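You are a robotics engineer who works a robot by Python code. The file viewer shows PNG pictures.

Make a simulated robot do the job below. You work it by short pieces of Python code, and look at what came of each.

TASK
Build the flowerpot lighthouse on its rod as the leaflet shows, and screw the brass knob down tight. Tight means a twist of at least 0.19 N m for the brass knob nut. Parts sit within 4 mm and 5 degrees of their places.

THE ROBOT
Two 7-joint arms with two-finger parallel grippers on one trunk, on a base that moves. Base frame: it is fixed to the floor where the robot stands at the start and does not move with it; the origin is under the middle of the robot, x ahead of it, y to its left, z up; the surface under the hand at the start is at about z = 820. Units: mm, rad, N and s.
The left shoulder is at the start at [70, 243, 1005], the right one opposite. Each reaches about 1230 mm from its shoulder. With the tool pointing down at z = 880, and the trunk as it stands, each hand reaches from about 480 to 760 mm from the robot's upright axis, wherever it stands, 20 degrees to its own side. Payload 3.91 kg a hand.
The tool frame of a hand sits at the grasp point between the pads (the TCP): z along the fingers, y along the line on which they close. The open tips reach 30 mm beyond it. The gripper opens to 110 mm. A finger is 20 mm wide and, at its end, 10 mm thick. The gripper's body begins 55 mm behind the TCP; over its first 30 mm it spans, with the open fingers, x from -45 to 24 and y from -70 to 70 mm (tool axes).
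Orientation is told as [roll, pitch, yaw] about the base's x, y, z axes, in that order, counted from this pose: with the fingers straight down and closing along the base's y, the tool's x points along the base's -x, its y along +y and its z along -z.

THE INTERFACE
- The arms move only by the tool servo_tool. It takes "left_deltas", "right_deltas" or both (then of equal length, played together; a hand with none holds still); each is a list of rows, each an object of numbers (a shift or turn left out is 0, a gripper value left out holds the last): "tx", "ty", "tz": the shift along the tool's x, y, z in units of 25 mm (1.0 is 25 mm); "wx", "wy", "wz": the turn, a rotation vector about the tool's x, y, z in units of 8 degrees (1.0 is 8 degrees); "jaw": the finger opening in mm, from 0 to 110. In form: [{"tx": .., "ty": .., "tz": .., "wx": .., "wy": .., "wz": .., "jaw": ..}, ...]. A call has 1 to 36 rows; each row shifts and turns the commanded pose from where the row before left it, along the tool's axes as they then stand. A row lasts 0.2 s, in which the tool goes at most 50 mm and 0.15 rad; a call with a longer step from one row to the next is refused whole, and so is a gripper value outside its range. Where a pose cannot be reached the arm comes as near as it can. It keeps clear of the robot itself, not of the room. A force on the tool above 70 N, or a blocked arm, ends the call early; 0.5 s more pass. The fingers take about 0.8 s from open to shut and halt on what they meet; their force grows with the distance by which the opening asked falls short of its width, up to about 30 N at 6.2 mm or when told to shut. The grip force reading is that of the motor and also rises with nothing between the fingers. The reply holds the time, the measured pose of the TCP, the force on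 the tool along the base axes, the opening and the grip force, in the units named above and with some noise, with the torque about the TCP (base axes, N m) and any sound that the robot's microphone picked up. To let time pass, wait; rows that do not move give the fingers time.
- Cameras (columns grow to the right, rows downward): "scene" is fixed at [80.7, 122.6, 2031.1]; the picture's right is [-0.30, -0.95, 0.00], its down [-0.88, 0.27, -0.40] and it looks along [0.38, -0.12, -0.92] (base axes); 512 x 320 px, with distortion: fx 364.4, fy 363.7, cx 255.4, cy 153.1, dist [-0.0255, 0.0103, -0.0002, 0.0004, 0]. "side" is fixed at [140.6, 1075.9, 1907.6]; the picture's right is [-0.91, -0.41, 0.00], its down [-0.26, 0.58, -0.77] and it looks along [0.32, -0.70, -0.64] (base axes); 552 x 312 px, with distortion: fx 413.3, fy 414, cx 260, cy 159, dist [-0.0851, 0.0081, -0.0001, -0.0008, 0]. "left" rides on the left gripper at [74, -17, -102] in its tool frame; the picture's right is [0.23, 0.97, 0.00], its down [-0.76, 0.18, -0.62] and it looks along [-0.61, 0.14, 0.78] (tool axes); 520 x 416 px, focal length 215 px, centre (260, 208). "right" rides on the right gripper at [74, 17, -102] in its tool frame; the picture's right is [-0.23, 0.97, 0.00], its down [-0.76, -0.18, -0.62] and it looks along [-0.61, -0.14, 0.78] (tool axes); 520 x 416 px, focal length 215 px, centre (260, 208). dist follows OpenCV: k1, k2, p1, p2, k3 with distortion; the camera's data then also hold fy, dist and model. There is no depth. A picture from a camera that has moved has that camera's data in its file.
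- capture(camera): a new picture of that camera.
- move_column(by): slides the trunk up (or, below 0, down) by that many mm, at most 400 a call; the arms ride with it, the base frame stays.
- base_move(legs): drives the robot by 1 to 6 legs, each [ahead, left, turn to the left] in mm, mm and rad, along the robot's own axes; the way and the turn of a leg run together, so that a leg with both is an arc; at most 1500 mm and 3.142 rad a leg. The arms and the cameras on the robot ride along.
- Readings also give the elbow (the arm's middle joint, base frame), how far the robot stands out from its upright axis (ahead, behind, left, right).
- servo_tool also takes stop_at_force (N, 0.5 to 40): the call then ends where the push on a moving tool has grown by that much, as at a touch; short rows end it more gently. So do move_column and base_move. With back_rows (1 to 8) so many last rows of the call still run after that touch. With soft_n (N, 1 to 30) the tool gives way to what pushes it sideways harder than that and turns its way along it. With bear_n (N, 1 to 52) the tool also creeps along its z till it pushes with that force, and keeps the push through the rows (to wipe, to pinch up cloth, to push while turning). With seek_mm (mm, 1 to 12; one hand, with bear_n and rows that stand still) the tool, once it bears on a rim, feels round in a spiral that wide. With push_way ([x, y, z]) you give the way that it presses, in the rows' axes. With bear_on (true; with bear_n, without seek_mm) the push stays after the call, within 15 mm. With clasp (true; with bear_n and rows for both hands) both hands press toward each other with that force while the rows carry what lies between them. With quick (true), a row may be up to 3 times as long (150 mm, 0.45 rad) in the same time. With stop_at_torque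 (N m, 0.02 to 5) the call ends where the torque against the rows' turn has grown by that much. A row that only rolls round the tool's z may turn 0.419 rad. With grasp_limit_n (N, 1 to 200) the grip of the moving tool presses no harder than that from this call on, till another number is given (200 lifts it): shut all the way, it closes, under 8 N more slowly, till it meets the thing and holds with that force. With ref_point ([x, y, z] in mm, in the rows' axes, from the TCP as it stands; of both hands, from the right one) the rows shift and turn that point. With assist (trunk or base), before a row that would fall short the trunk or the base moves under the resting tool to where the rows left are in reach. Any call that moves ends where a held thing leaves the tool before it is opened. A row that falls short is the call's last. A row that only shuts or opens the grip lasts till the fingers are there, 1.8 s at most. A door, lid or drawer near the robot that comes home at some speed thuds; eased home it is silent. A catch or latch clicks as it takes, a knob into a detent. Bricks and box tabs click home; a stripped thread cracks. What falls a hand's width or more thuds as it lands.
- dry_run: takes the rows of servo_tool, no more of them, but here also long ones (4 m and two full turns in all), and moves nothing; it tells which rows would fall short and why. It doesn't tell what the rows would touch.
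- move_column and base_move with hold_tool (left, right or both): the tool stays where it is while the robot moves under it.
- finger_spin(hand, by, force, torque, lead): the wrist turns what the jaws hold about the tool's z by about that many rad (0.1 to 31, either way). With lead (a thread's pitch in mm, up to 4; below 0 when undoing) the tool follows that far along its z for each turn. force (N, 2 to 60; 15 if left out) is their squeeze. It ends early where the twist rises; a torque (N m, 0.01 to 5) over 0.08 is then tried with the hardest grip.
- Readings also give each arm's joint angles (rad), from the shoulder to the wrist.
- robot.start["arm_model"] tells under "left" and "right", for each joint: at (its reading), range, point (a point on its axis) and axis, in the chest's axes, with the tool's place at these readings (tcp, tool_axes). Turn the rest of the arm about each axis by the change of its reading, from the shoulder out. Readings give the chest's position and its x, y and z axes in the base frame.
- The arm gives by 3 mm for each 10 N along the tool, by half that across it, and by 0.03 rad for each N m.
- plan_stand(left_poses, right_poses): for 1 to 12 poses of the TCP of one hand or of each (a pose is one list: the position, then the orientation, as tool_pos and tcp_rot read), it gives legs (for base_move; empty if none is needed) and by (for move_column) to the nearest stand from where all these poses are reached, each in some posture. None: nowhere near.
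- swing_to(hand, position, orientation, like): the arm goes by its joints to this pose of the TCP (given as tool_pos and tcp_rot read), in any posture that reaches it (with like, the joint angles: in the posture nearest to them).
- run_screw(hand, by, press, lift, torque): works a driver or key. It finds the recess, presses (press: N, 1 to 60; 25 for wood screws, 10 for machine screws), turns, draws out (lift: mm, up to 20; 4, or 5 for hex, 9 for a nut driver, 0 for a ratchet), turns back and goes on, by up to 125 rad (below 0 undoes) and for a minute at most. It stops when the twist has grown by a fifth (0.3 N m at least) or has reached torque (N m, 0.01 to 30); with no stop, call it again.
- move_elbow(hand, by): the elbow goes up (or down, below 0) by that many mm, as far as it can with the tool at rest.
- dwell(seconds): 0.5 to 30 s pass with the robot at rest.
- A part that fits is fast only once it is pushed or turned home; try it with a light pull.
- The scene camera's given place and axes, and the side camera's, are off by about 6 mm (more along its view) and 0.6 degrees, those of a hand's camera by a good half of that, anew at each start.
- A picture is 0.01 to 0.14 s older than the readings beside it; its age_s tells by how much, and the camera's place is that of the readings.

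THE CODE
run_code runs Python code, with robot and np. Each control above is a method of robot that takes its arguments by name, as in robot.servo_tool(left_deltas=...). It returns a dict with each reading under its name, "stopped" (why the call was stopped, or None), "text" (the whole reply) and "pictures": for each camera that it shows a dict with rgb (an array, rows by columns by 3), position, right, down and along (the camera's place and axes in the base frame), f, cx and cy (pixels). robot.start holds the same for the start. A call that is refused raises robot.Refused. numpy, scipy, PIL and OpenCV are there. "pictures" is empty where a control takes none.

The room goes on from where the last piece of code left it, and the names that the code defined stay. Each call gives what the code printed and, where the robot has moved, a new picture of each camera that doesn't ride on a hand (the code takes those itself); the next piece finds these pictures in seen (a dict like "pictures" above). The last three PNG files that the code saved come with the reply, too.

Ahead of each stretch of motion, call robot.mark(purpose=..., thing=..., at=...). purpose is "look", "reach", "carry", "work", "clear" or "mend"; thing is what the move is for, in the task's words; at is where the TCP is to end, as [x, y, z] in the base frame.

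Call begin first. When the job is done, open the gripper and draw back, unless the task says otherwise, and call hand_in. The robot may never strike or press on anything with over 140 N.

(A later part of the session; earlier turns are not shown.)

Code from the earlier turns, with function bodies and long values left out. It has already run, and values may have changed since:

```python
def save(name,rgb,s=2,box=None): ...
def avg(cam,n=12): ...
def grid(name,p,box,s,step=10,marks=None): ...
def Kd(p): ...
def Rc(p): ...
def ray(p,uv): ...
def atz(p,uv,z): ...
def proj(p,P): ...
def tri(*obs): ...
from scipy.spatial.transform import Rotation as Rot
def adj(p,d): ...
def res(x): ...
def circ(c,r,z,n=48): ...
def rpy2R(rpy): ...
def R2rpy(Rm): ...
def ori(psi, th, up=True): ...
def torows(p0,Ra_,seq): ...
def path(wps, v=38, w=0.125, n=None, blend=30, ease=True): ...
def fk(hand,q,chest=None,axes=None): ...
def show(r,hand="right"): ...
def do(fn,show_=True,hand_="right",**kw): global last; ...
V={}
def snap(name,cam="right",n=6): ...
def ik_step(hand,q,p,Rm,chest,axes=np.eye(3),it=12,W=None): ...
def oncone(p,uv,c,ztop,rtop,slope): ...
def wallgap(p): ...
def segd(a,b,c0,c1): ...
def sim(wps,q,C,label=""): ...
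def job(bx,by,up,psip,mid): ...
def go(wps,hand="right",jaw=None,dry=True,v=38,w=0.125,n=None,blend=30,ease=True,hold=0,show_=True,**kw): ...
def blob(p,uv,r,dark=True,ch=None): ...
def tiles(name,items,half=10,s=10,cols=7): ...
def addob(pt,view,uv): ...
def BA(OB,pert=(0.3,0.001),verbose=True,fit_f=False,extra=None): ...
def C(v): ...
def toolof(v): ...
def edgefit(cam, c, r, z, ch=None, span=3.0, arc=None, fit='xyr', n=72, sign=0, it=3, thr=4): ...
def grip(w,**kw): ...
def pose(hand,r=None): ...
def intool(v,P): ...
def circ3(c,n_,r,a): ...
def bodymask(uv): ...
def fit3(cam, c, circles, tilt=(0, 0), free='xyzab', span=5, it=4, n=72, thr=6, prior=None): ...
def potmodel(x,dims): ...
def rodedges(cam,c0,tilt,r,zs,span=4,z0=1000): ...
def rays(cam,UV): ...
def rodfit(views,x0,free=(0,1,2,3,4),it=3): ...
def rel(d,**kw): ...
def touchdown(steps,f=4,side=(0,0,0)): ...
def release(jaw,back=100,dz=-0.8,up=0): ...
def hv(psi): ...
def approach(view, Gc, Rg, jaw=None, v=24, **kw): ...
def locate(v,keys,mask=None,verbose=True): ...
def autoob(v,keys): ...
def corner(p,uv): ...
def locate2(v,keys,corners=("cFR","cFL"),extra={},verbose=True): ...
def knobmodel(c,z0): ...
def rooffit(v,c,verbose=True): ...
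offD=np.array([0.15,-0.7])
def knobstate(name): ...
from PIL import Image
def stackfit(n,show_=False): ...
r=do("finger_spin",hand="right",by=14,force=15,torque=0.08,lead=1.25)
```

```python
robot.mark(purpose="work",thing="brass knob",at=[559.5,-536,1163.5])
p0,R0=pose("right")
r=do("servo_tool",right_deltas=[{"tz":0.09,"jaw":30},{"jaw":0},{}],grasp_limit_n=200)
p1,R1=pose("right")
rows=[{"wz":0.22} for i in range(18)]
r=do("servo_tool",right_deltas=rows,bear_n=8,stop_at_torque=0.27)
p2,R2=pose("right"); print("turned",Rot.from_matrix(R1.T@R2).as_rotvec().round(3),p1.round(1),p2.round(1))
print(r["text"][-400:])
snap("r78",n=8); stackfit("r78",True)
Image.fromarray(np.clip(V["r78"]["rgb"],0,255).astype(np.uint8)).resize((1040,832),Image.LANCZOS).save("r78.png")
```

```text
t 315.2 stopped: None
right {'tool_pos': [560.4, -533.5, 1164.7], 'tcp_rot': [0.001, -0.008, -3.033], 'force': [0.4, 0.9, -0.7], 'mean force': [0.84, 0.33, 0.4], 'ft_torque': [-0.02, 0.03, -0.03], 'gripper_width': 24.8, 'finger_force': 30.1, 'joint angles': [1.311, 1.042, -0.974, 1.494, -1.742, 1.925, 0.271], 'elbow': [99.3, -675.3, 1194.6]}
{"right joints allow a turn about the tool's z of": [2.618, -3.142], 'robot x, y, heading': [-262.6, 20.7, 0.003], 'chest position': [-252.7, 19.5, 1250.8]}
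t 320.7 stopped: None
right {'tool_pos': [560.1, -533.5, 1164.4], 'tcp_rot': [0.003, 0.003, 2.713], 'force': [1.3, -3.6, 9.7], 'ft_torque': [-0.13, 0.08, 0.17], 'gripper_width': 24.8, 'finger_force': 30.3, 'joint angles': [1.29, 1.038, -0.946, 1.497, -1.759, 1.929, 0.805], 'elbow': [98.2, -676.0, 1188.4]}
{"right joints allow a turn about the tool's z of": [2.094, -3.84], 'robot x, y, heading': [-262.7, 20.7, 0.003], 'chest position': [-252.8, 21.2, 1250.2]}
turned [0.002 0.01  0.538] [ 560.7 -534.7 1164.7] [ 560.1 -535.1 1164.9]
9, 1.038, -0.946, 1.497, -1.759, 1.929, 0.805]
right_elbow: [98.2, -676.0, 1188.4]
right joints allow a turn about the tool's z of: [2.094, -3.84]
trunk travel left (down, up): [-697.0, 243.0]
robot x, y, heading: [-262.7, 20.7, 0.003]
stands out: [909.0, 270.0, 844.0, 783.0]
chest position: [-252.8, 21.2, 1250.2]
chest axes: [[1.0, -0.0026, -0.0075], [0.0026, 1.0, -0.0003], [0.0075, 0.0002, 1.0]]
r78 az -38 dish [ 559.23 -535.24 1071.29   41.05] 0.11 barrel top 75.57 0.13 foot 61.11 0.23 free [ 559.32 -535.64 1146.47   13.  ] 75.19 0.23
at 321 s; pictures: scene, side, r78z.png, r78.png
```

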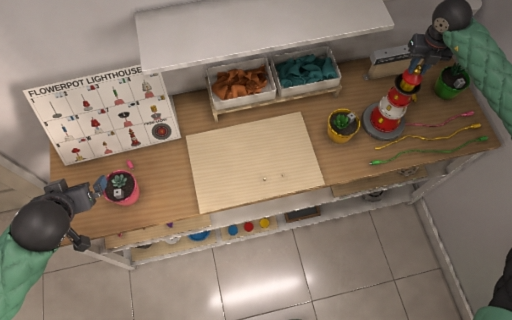

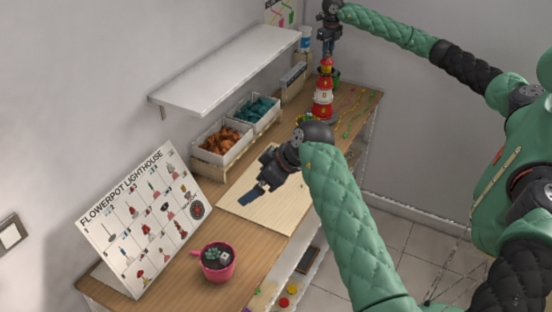

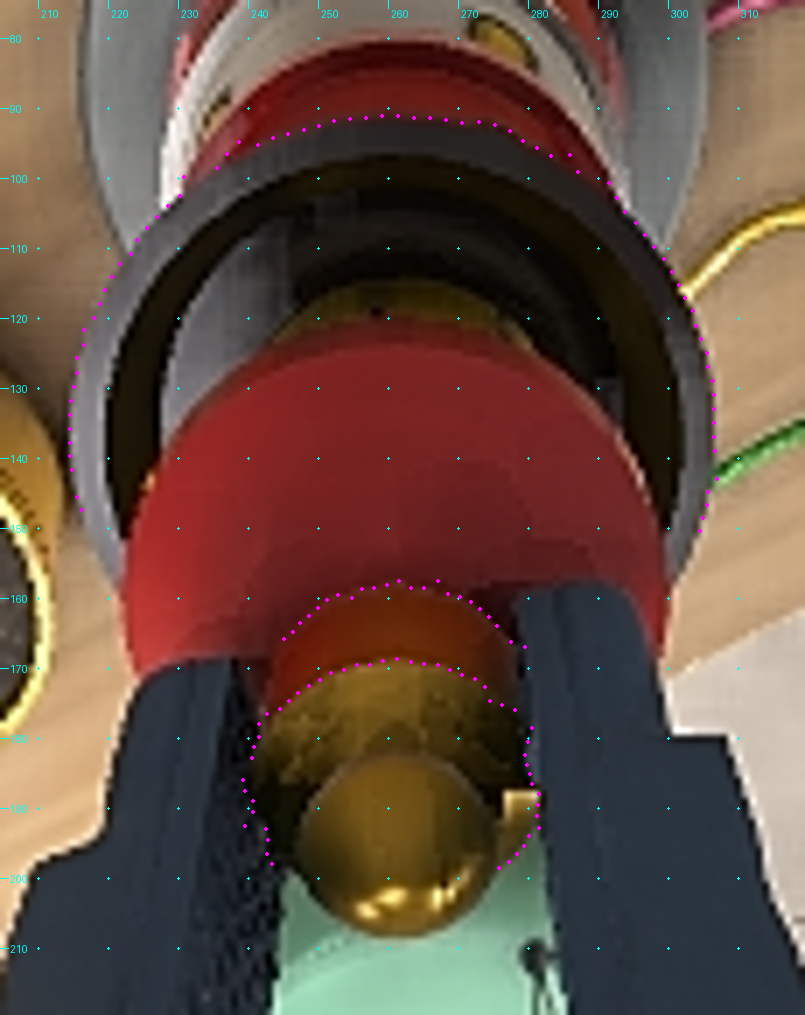

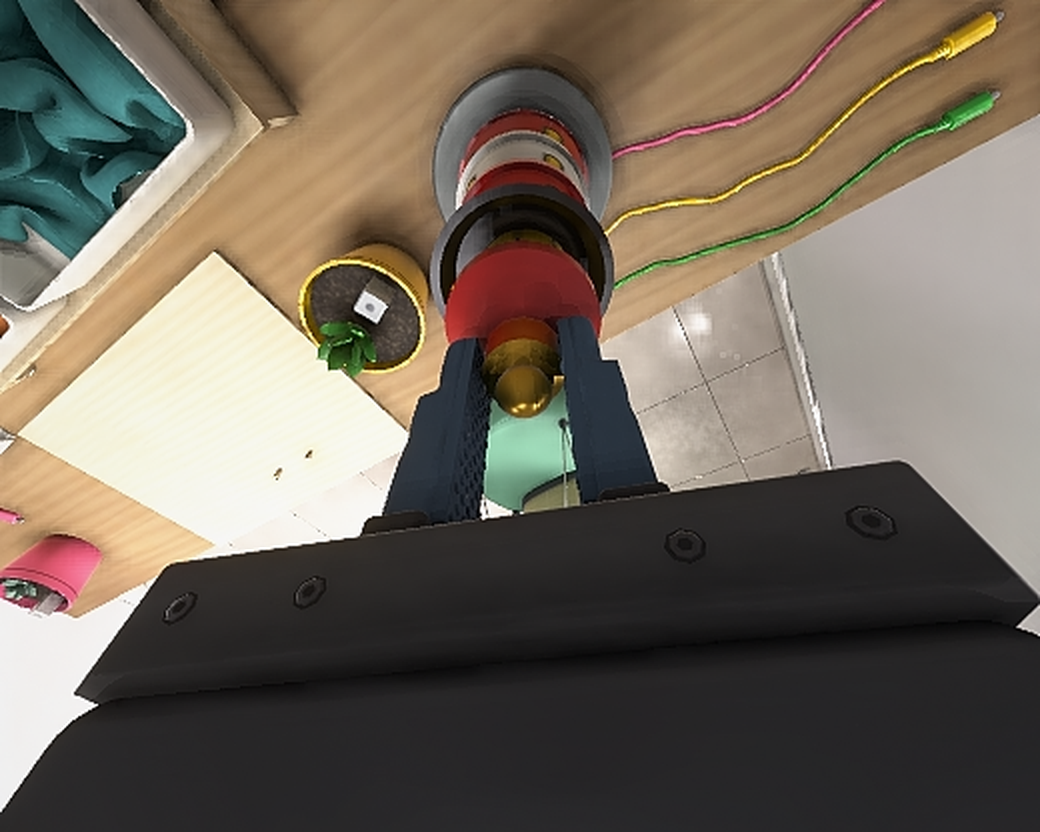

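```python
p1,R1=pose("right")
rows=[{"wz":0.32} for i in range(16)]
r=do("servo_tool",right_deltas=rows,bear_n=8,stop_at_torque=0.2)
p2,R2=pose("right"); print("turned",Rot.from_matrix(R1.T@R2).as_rotvec().round(3),p1.round(1),p2.round(1))
c=robot.capture(camera="right"); print([k for k in c.keys()])
snap("r79",n=8); stackfit("r79",True)
Image.fromarray(np.clip(V["r79"]["rgb"],0,255).astype(np.uint8)).resize((1040,832),Image.LANCZOS).save("r79.png")
```

```text
t 323.2 stopped: stopped in row 5 (right hand): the torque grew by the amount asked; the commanded pose is now the measured one
right {'tool_pos': [560.2, -533.7, 1164.3], 'tcp_rot': [0.005, 0.0, 2.519], 'force': [-0.9, 1.4, -0.1], 'ft_torque': [0.05, -0.03, -0.06], 'gripper_width': 24.8, 'finger_force': 29.9, 'joint angles': [1.285, 1.037, -0.935, 1.496, -1.761, 1.936, 0.997], 'elbow': [101.2, -672.5, 1185.9]}
{"right joints allow a turn about the tool's z of": [1.92, -4.014], 'robot x, y, heading': [-262.7, 20.8, 0.003], 'chest position': [-252.3, 21.1, 1250.0], 'stopped in row 5 (right hand)': 'the torque grew by the amount asked; the commanded pose is now the measured one'}
turned [-0.003 -0.004  0.193] [ 560.1 -535.1 1164.9] [ 560.2 -534.7 1163.8]
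['stopped', 'text', 'taken', 'pictures']
r79 az -48 dish [ 559.16 -534.26 1069.59   41.05] 0.11 barrel top 75.38 0.2 foot 60.79 0.25 free [ 559.36 -534.45 1144.38   13.  ] 74.78 0.29
at 323 s; pictures: scene, side, r79z.png, r79.png
```

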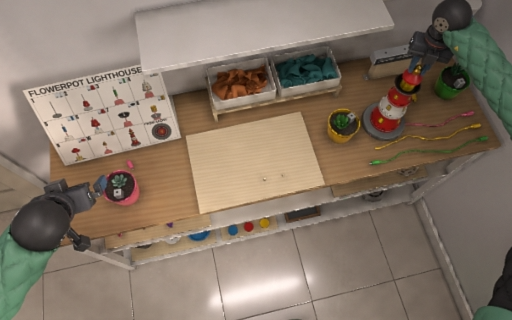

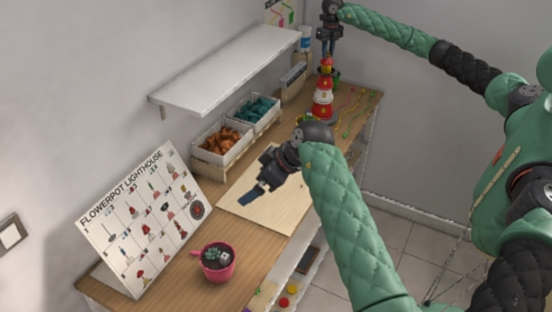

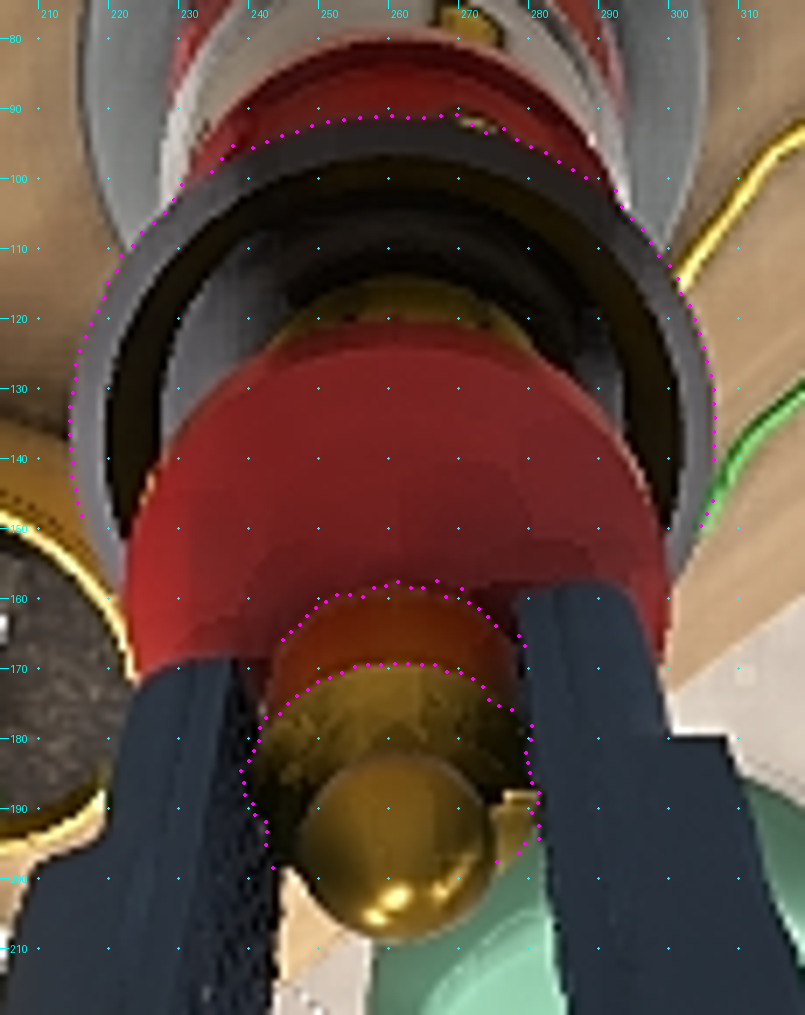

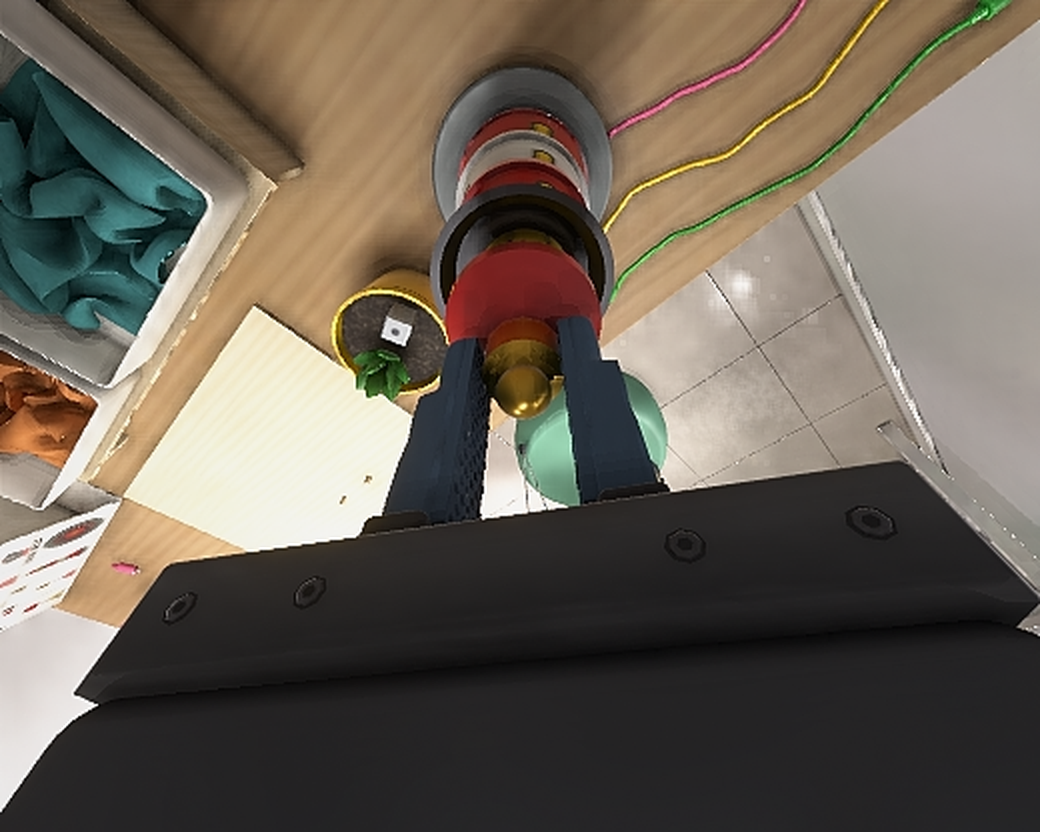

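```python
T=[robot.dwell(seconds=0.5)["right_ft_torque"] for i in range(3)]; print(T)
p1,R1=pose("right")
rows=[{"wz":0.17} for i in range(10)]
r=do("servo_tool",right_deltas=rows,bear_n=8,stop_at_torque=0.3)
p2,R2=pose("right"); print("turned",Rot.from_matrix(R1.T@R2).as_rotvec().round(3),p1.round(1),p2.round(1))
T=[robot.dwell(seconds=0.5)["right_ft_torque"] for i in range(3)]; print(T)
snap("r80",n=8); stackfit("r80",True)
```

```text
[[0.1, -0.06, -0.06], [0.05, 0.01, -0.05], [0.05, -0.05, 0.05]]
t 325.6 stopped: stopped in row 3 (right hand): the torque grew by the amount asked; the commanded pose is now the measured one
right {'tool_pos': [560.2, -533.8, 1164.3], 'tcp_rot': [0.001, 0.002, 2.506], 'force': [-2.2, 0.3, 2.9], 'ft_torque': [0.05, 0.01, -0.09], 'gripper_width': 24.8, 'finger_force': 30.1, 'joint angles': [1.285, 1.035, -0.934, 1.496, -1.761, 1.936, 1.011], 'elbow': [100.0, -672.5, 1188.5]}
{"right joints allow a turn about the tool's z of": [1.92, -4.014], 'robot x, y, heading': [-262.7, 20.7, 0.001], 'chest position': [-252.1, 20.8, 1249.9], 'stopped in row 3 (right hand)': 'the torque grew by the amount asked; the commanded pose is now the measured one'}
turned [ 0.002 -0.     0.014] [ 560.2 -534.8 1163.7] [ 560.9 -534.9 1164.2]
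[[0.07, -0.07, -0.07], [-0.03, -0.02, -0.07], [0.03, -0.09, -0.01]]
r80 az -48 dish [ 560.46 -534.29 1070.33   41.05] 0.12 barrel top 75.26 0.18 foot 60.85 0.26 free [ 560.75 -534.69 1145.46   13.  ] 75.13 0.31
at 327 s; pictures: scene, side, r80z.png
```

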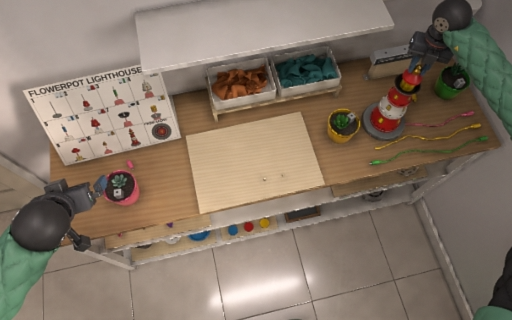

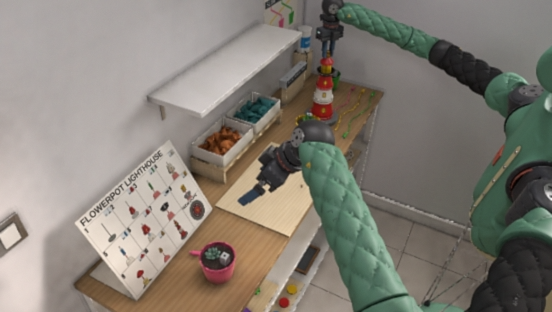

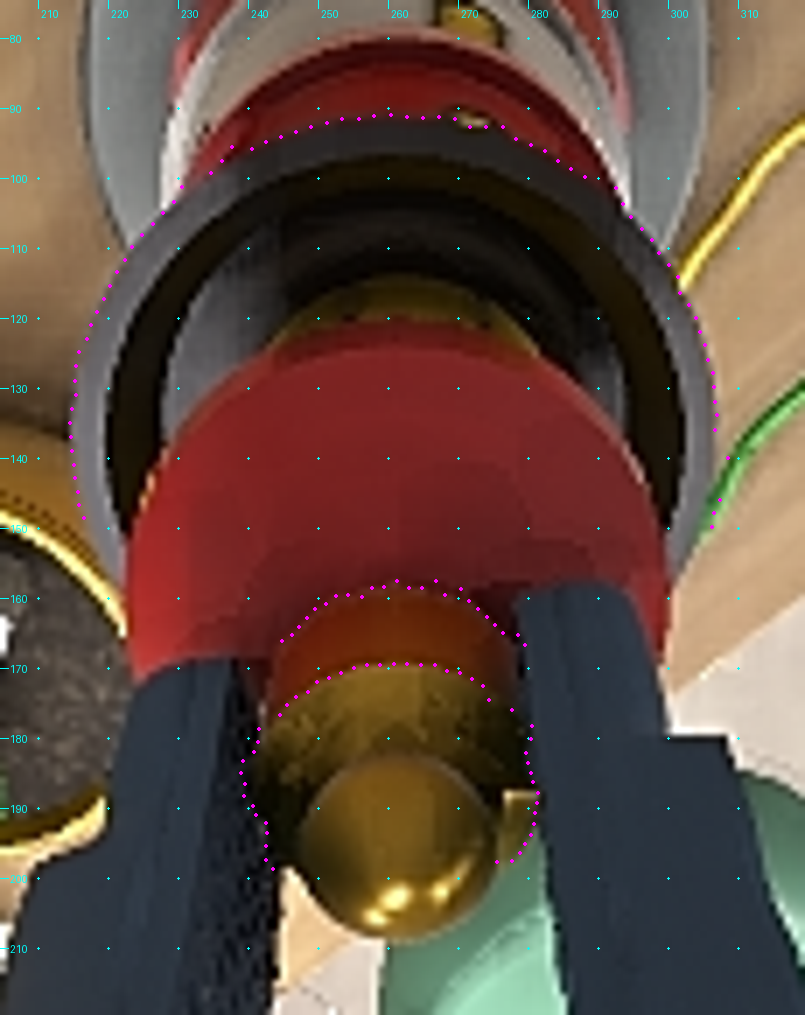

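```python
p1,R1=pose("right")
rows=[{"tz":0.05,"wz":0.05},{"wz":0.1},{"wz":0.1}]
r=do("servo_tool",right_deltas=rows)
T=[robot.dwell(seconds=0.5) for i in range(3)]; print([t["right_ft_torque"] for t in T],[t["right_joint angles"][6] for t in T],T[-1]["right_mean force"])
p2,R2=pose("right"); print("turned",Rot.from_matrix(R1.T@R2).as_rotvec().round(3),p1.round(1),p2.round(1))
```

```text
t 328.2 stopped: None
right {'tool_pos': [560.3, -533.7, 1164.3], 'tcp_rot': [-0.001, 0.001, 2.489], 'force': [-0.2, -1.8, 4.9], 'ft_torque': [0.02, -0.06, 0.31], 'gripper_width': 24.8, 'finger_force': 29.9, 'joint angles': [1.34, 1.056, -1.03, 1.496, -1.721, 1.892, 1.033], 'elbow': [94.7, -680.1, 1204.5]}
{"right joints allow a turn about the tool's z of": [1.92, -4.014], 'robot x, y, heading': [-262.6, 20.7, 0.003], 'chest position': [-253.3, 21.1, 1252.5]}
[[-0.04, -0.05, 0.16], [0.01, -0.02, 0.11], [0.01, -0.02, 0.07]] [1.04, 1.042, 1.042] [-1.22, -1.29, 5.33]
turned [0.002 0.    0.025] [ 560.9 -534.9 1164.2] [ 560.  -534.7 1164.3]
at 330 s; pictures: scene, side
```

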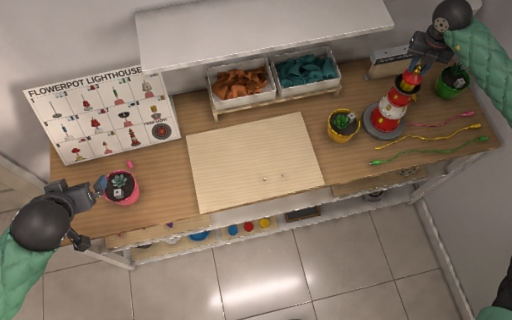

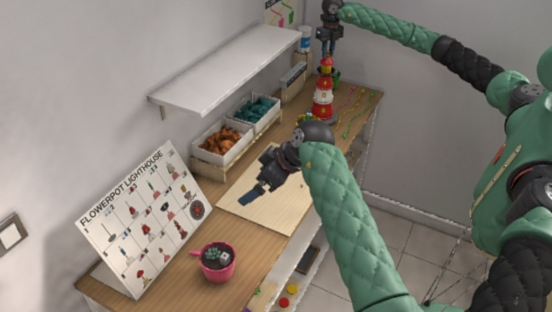

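```python
robot.mark(purpose="clear",thing="brass knob",at=[450,-520,1265])
p,Rm=pose("right"); p1=p+[0,0,1.2]
seq=[(p1,Rm,60),(p1,Rm),(p1,Rm)]+path([(p1,Rm),(np.array([p[0],p[1],1240.]),Rm),(np.array([450,-520,1265.]),Rm)],v=32,blend=25)
rows=torows(p,Rm,seq)
print([np.round(s[0]).tolist() for s in seq]); d=robot.dry_run(right_deltas=rows)["text"]; print(d[:300])
if "every row is in reach" in d:
    r=do("servo_tool",right_deltas=rows)
    snap("r81",n=10)
    Image.fromarray(np.clip(V["r81"]["rgb"],0,255).astype(np.uint8)).resize((1040,832),Image.LANCZOS).save("r81.png")
    S1=avg("scene",16); D1=avg("side",16)
    grid("fs.png",S1,(340,40,460,160),7,20); grid("fd.png",D1,(280,30,370,140),8,20)
```

```text
[[560.0, -535.0, 1165.0], [560.0, -535.0, 1165.0], [560.0, -535.0, 1165.0], [560.0, -535.0, 1178.0], [560.0, -535.0, 1203.0], [557.0, -534.0, 1229.0], [540.0, -532.0, 1244.0], [513.0, -528.0, 1251.0], [485.0, -525.0, 1257.0], [463.0, -522.0, 1262.0], [450.0, -520.0, 1265.0]]
every row is in reach
t 332.3 stopped: None
right {'tool_pos': [451.5, -518.8, 1263.3], 'tcp_rot': [0.001, 0.001, 2.48], 'force': [0.8, -0.2, 0.6], 'ft_torque': [0.0, 0.02, 0.01], 'gripper_width': 59.4, 'finger_force': 0.1, 'joint angles': [1.571, 1.222, -1.178, 1.738, -1.508, 1.951, 1.187], 'elbow': [21.2, -717.9, 1266.5]}
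{"right joints allow a turn about the tool's z of": [1.745, -4.189], 'robot x, y, heading': [-262.6, 20.7, 0.003], 'chest position': [-253.6, 20.6, 1252.7]}
at 332 s; pictures: scene, side, r81.png, fs.png, fd.png
```

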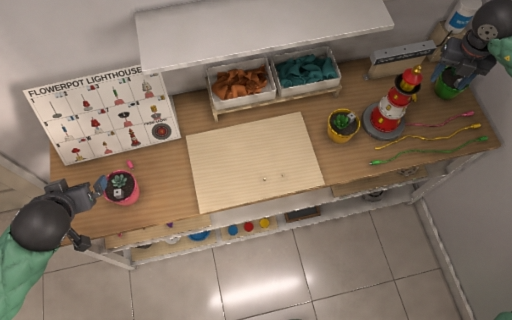

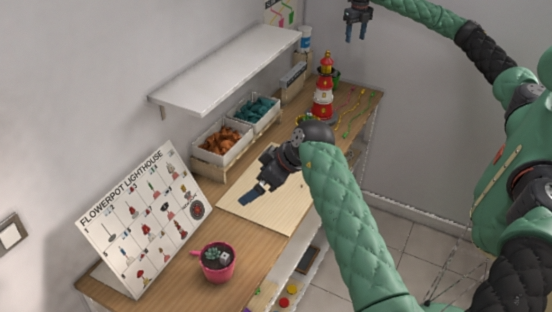

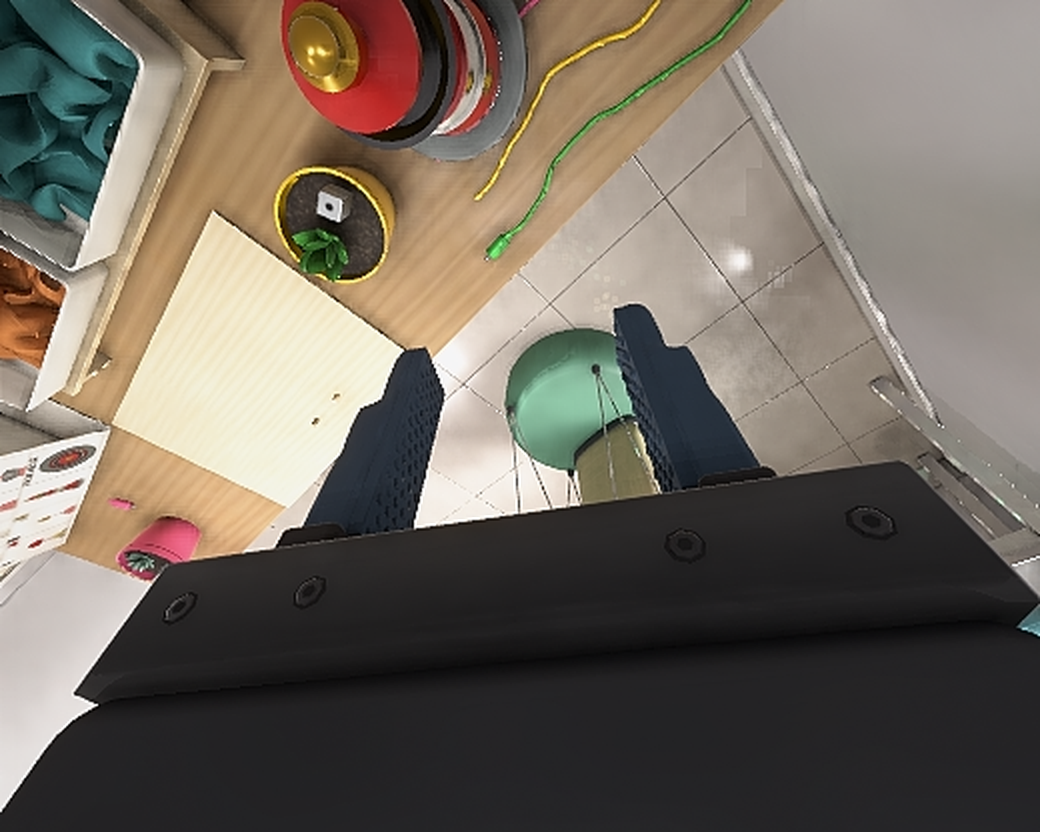

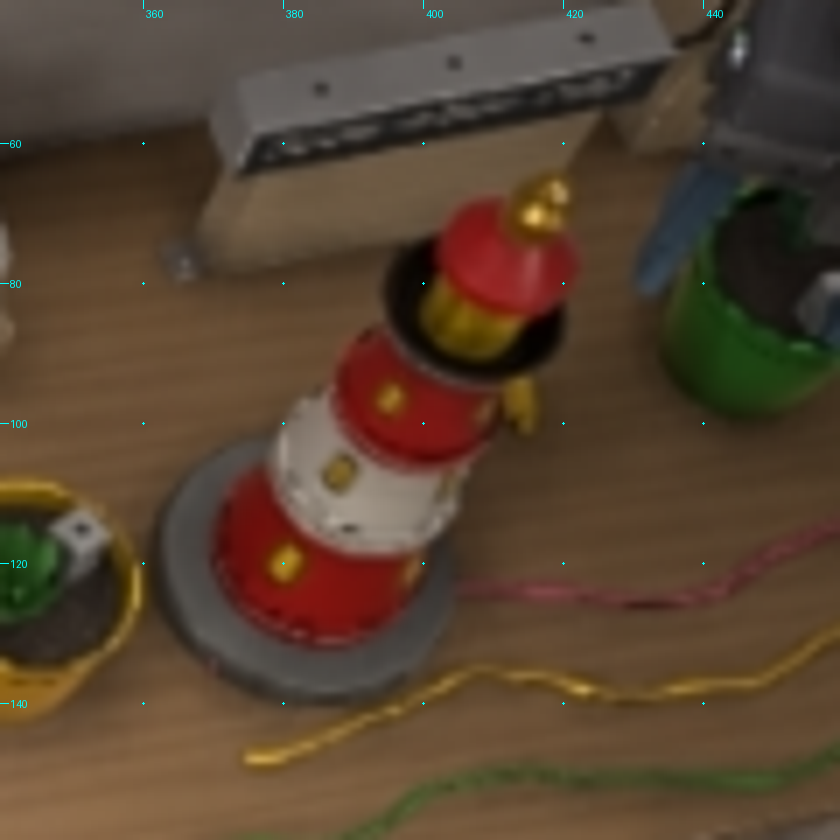

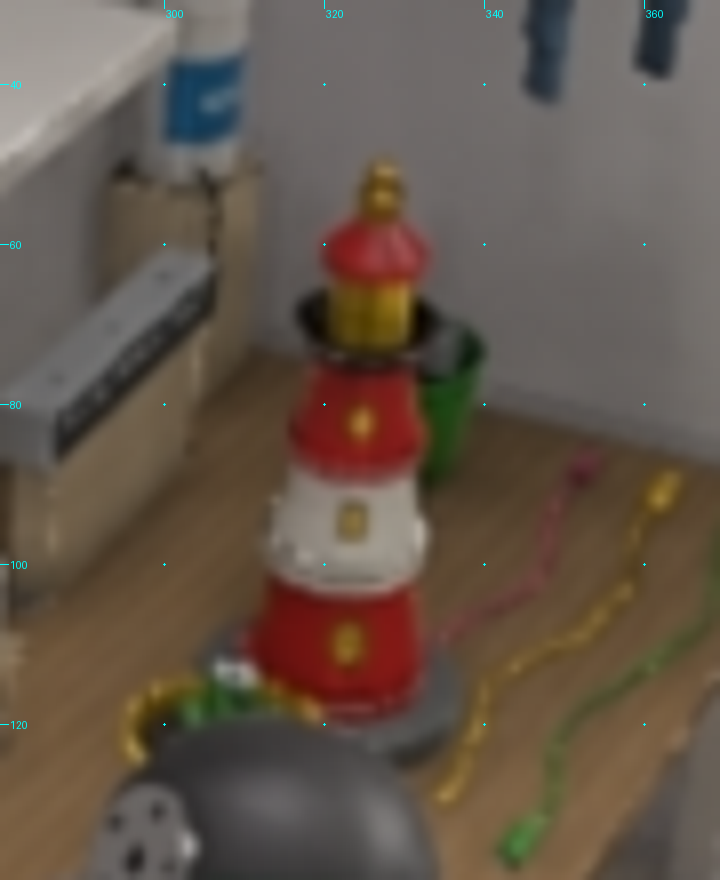

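```python
a=np.array(robot.start["pictures"]["scene"]["rgb"]); b=np.clip(S1["rgb"],0,255).astype(np.uint8)
im=np.concatenate([a[:250],b[:250]],0)
Image.fromarray(im.astype(np.uint8)).resize((1280,1250),Image.LANCZOS).save("cmp.png")
```

```text
at 332 s; pictures: cmp.png
```

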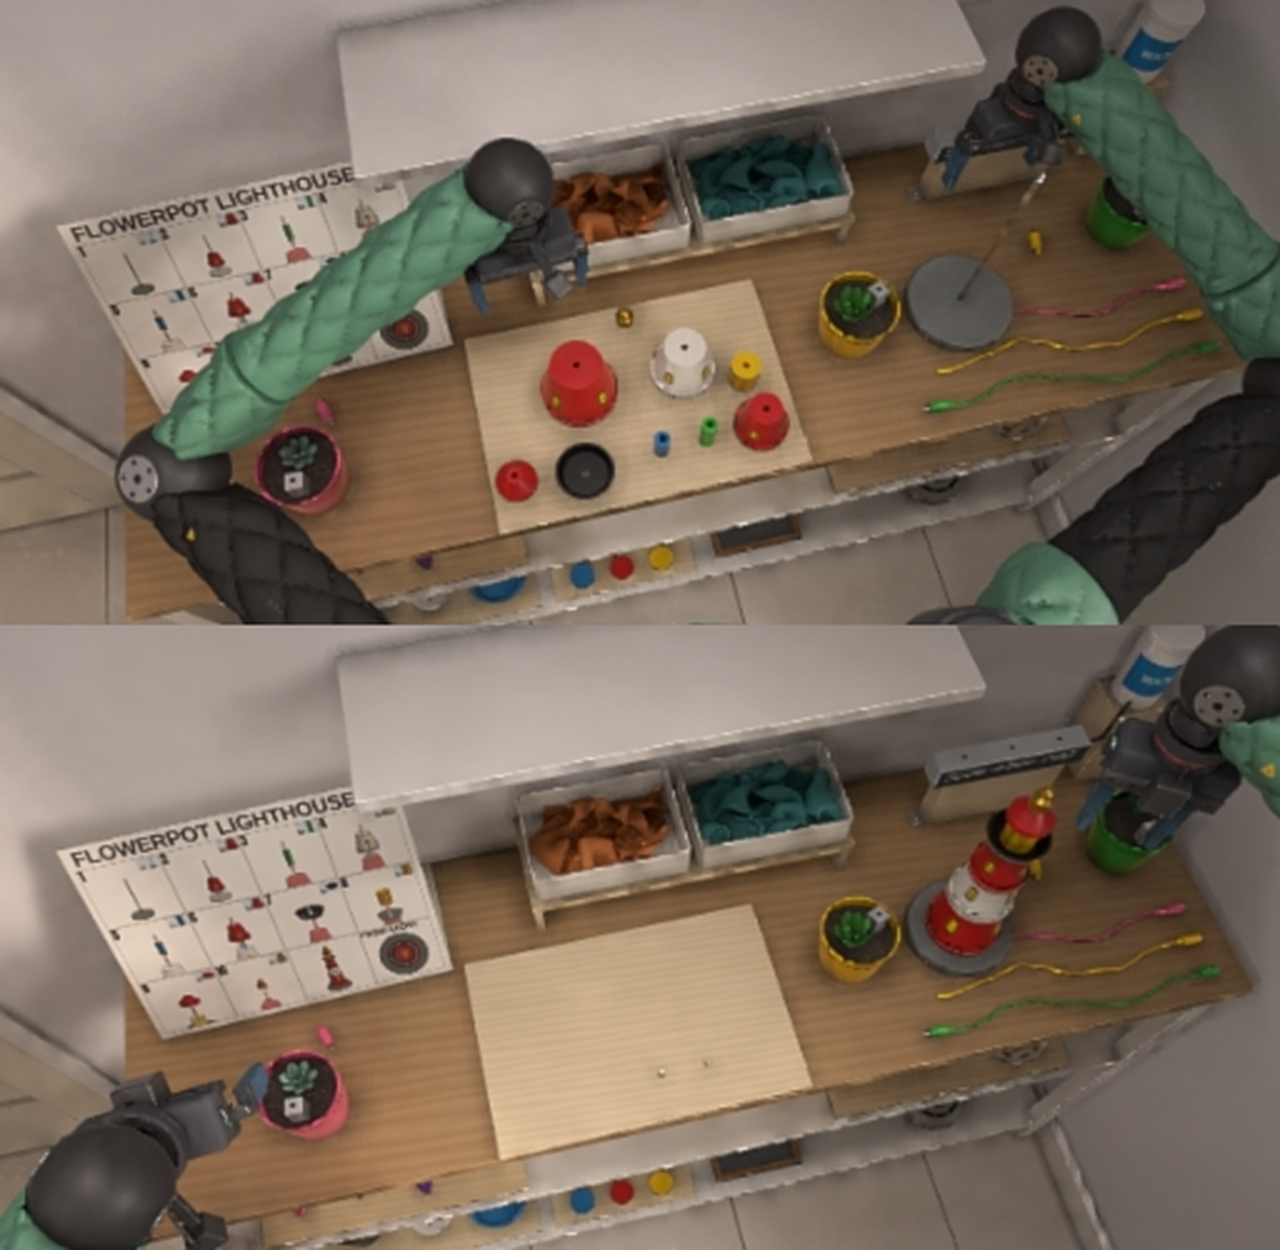

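Request:
hand_in()

```text
Handed in.
```

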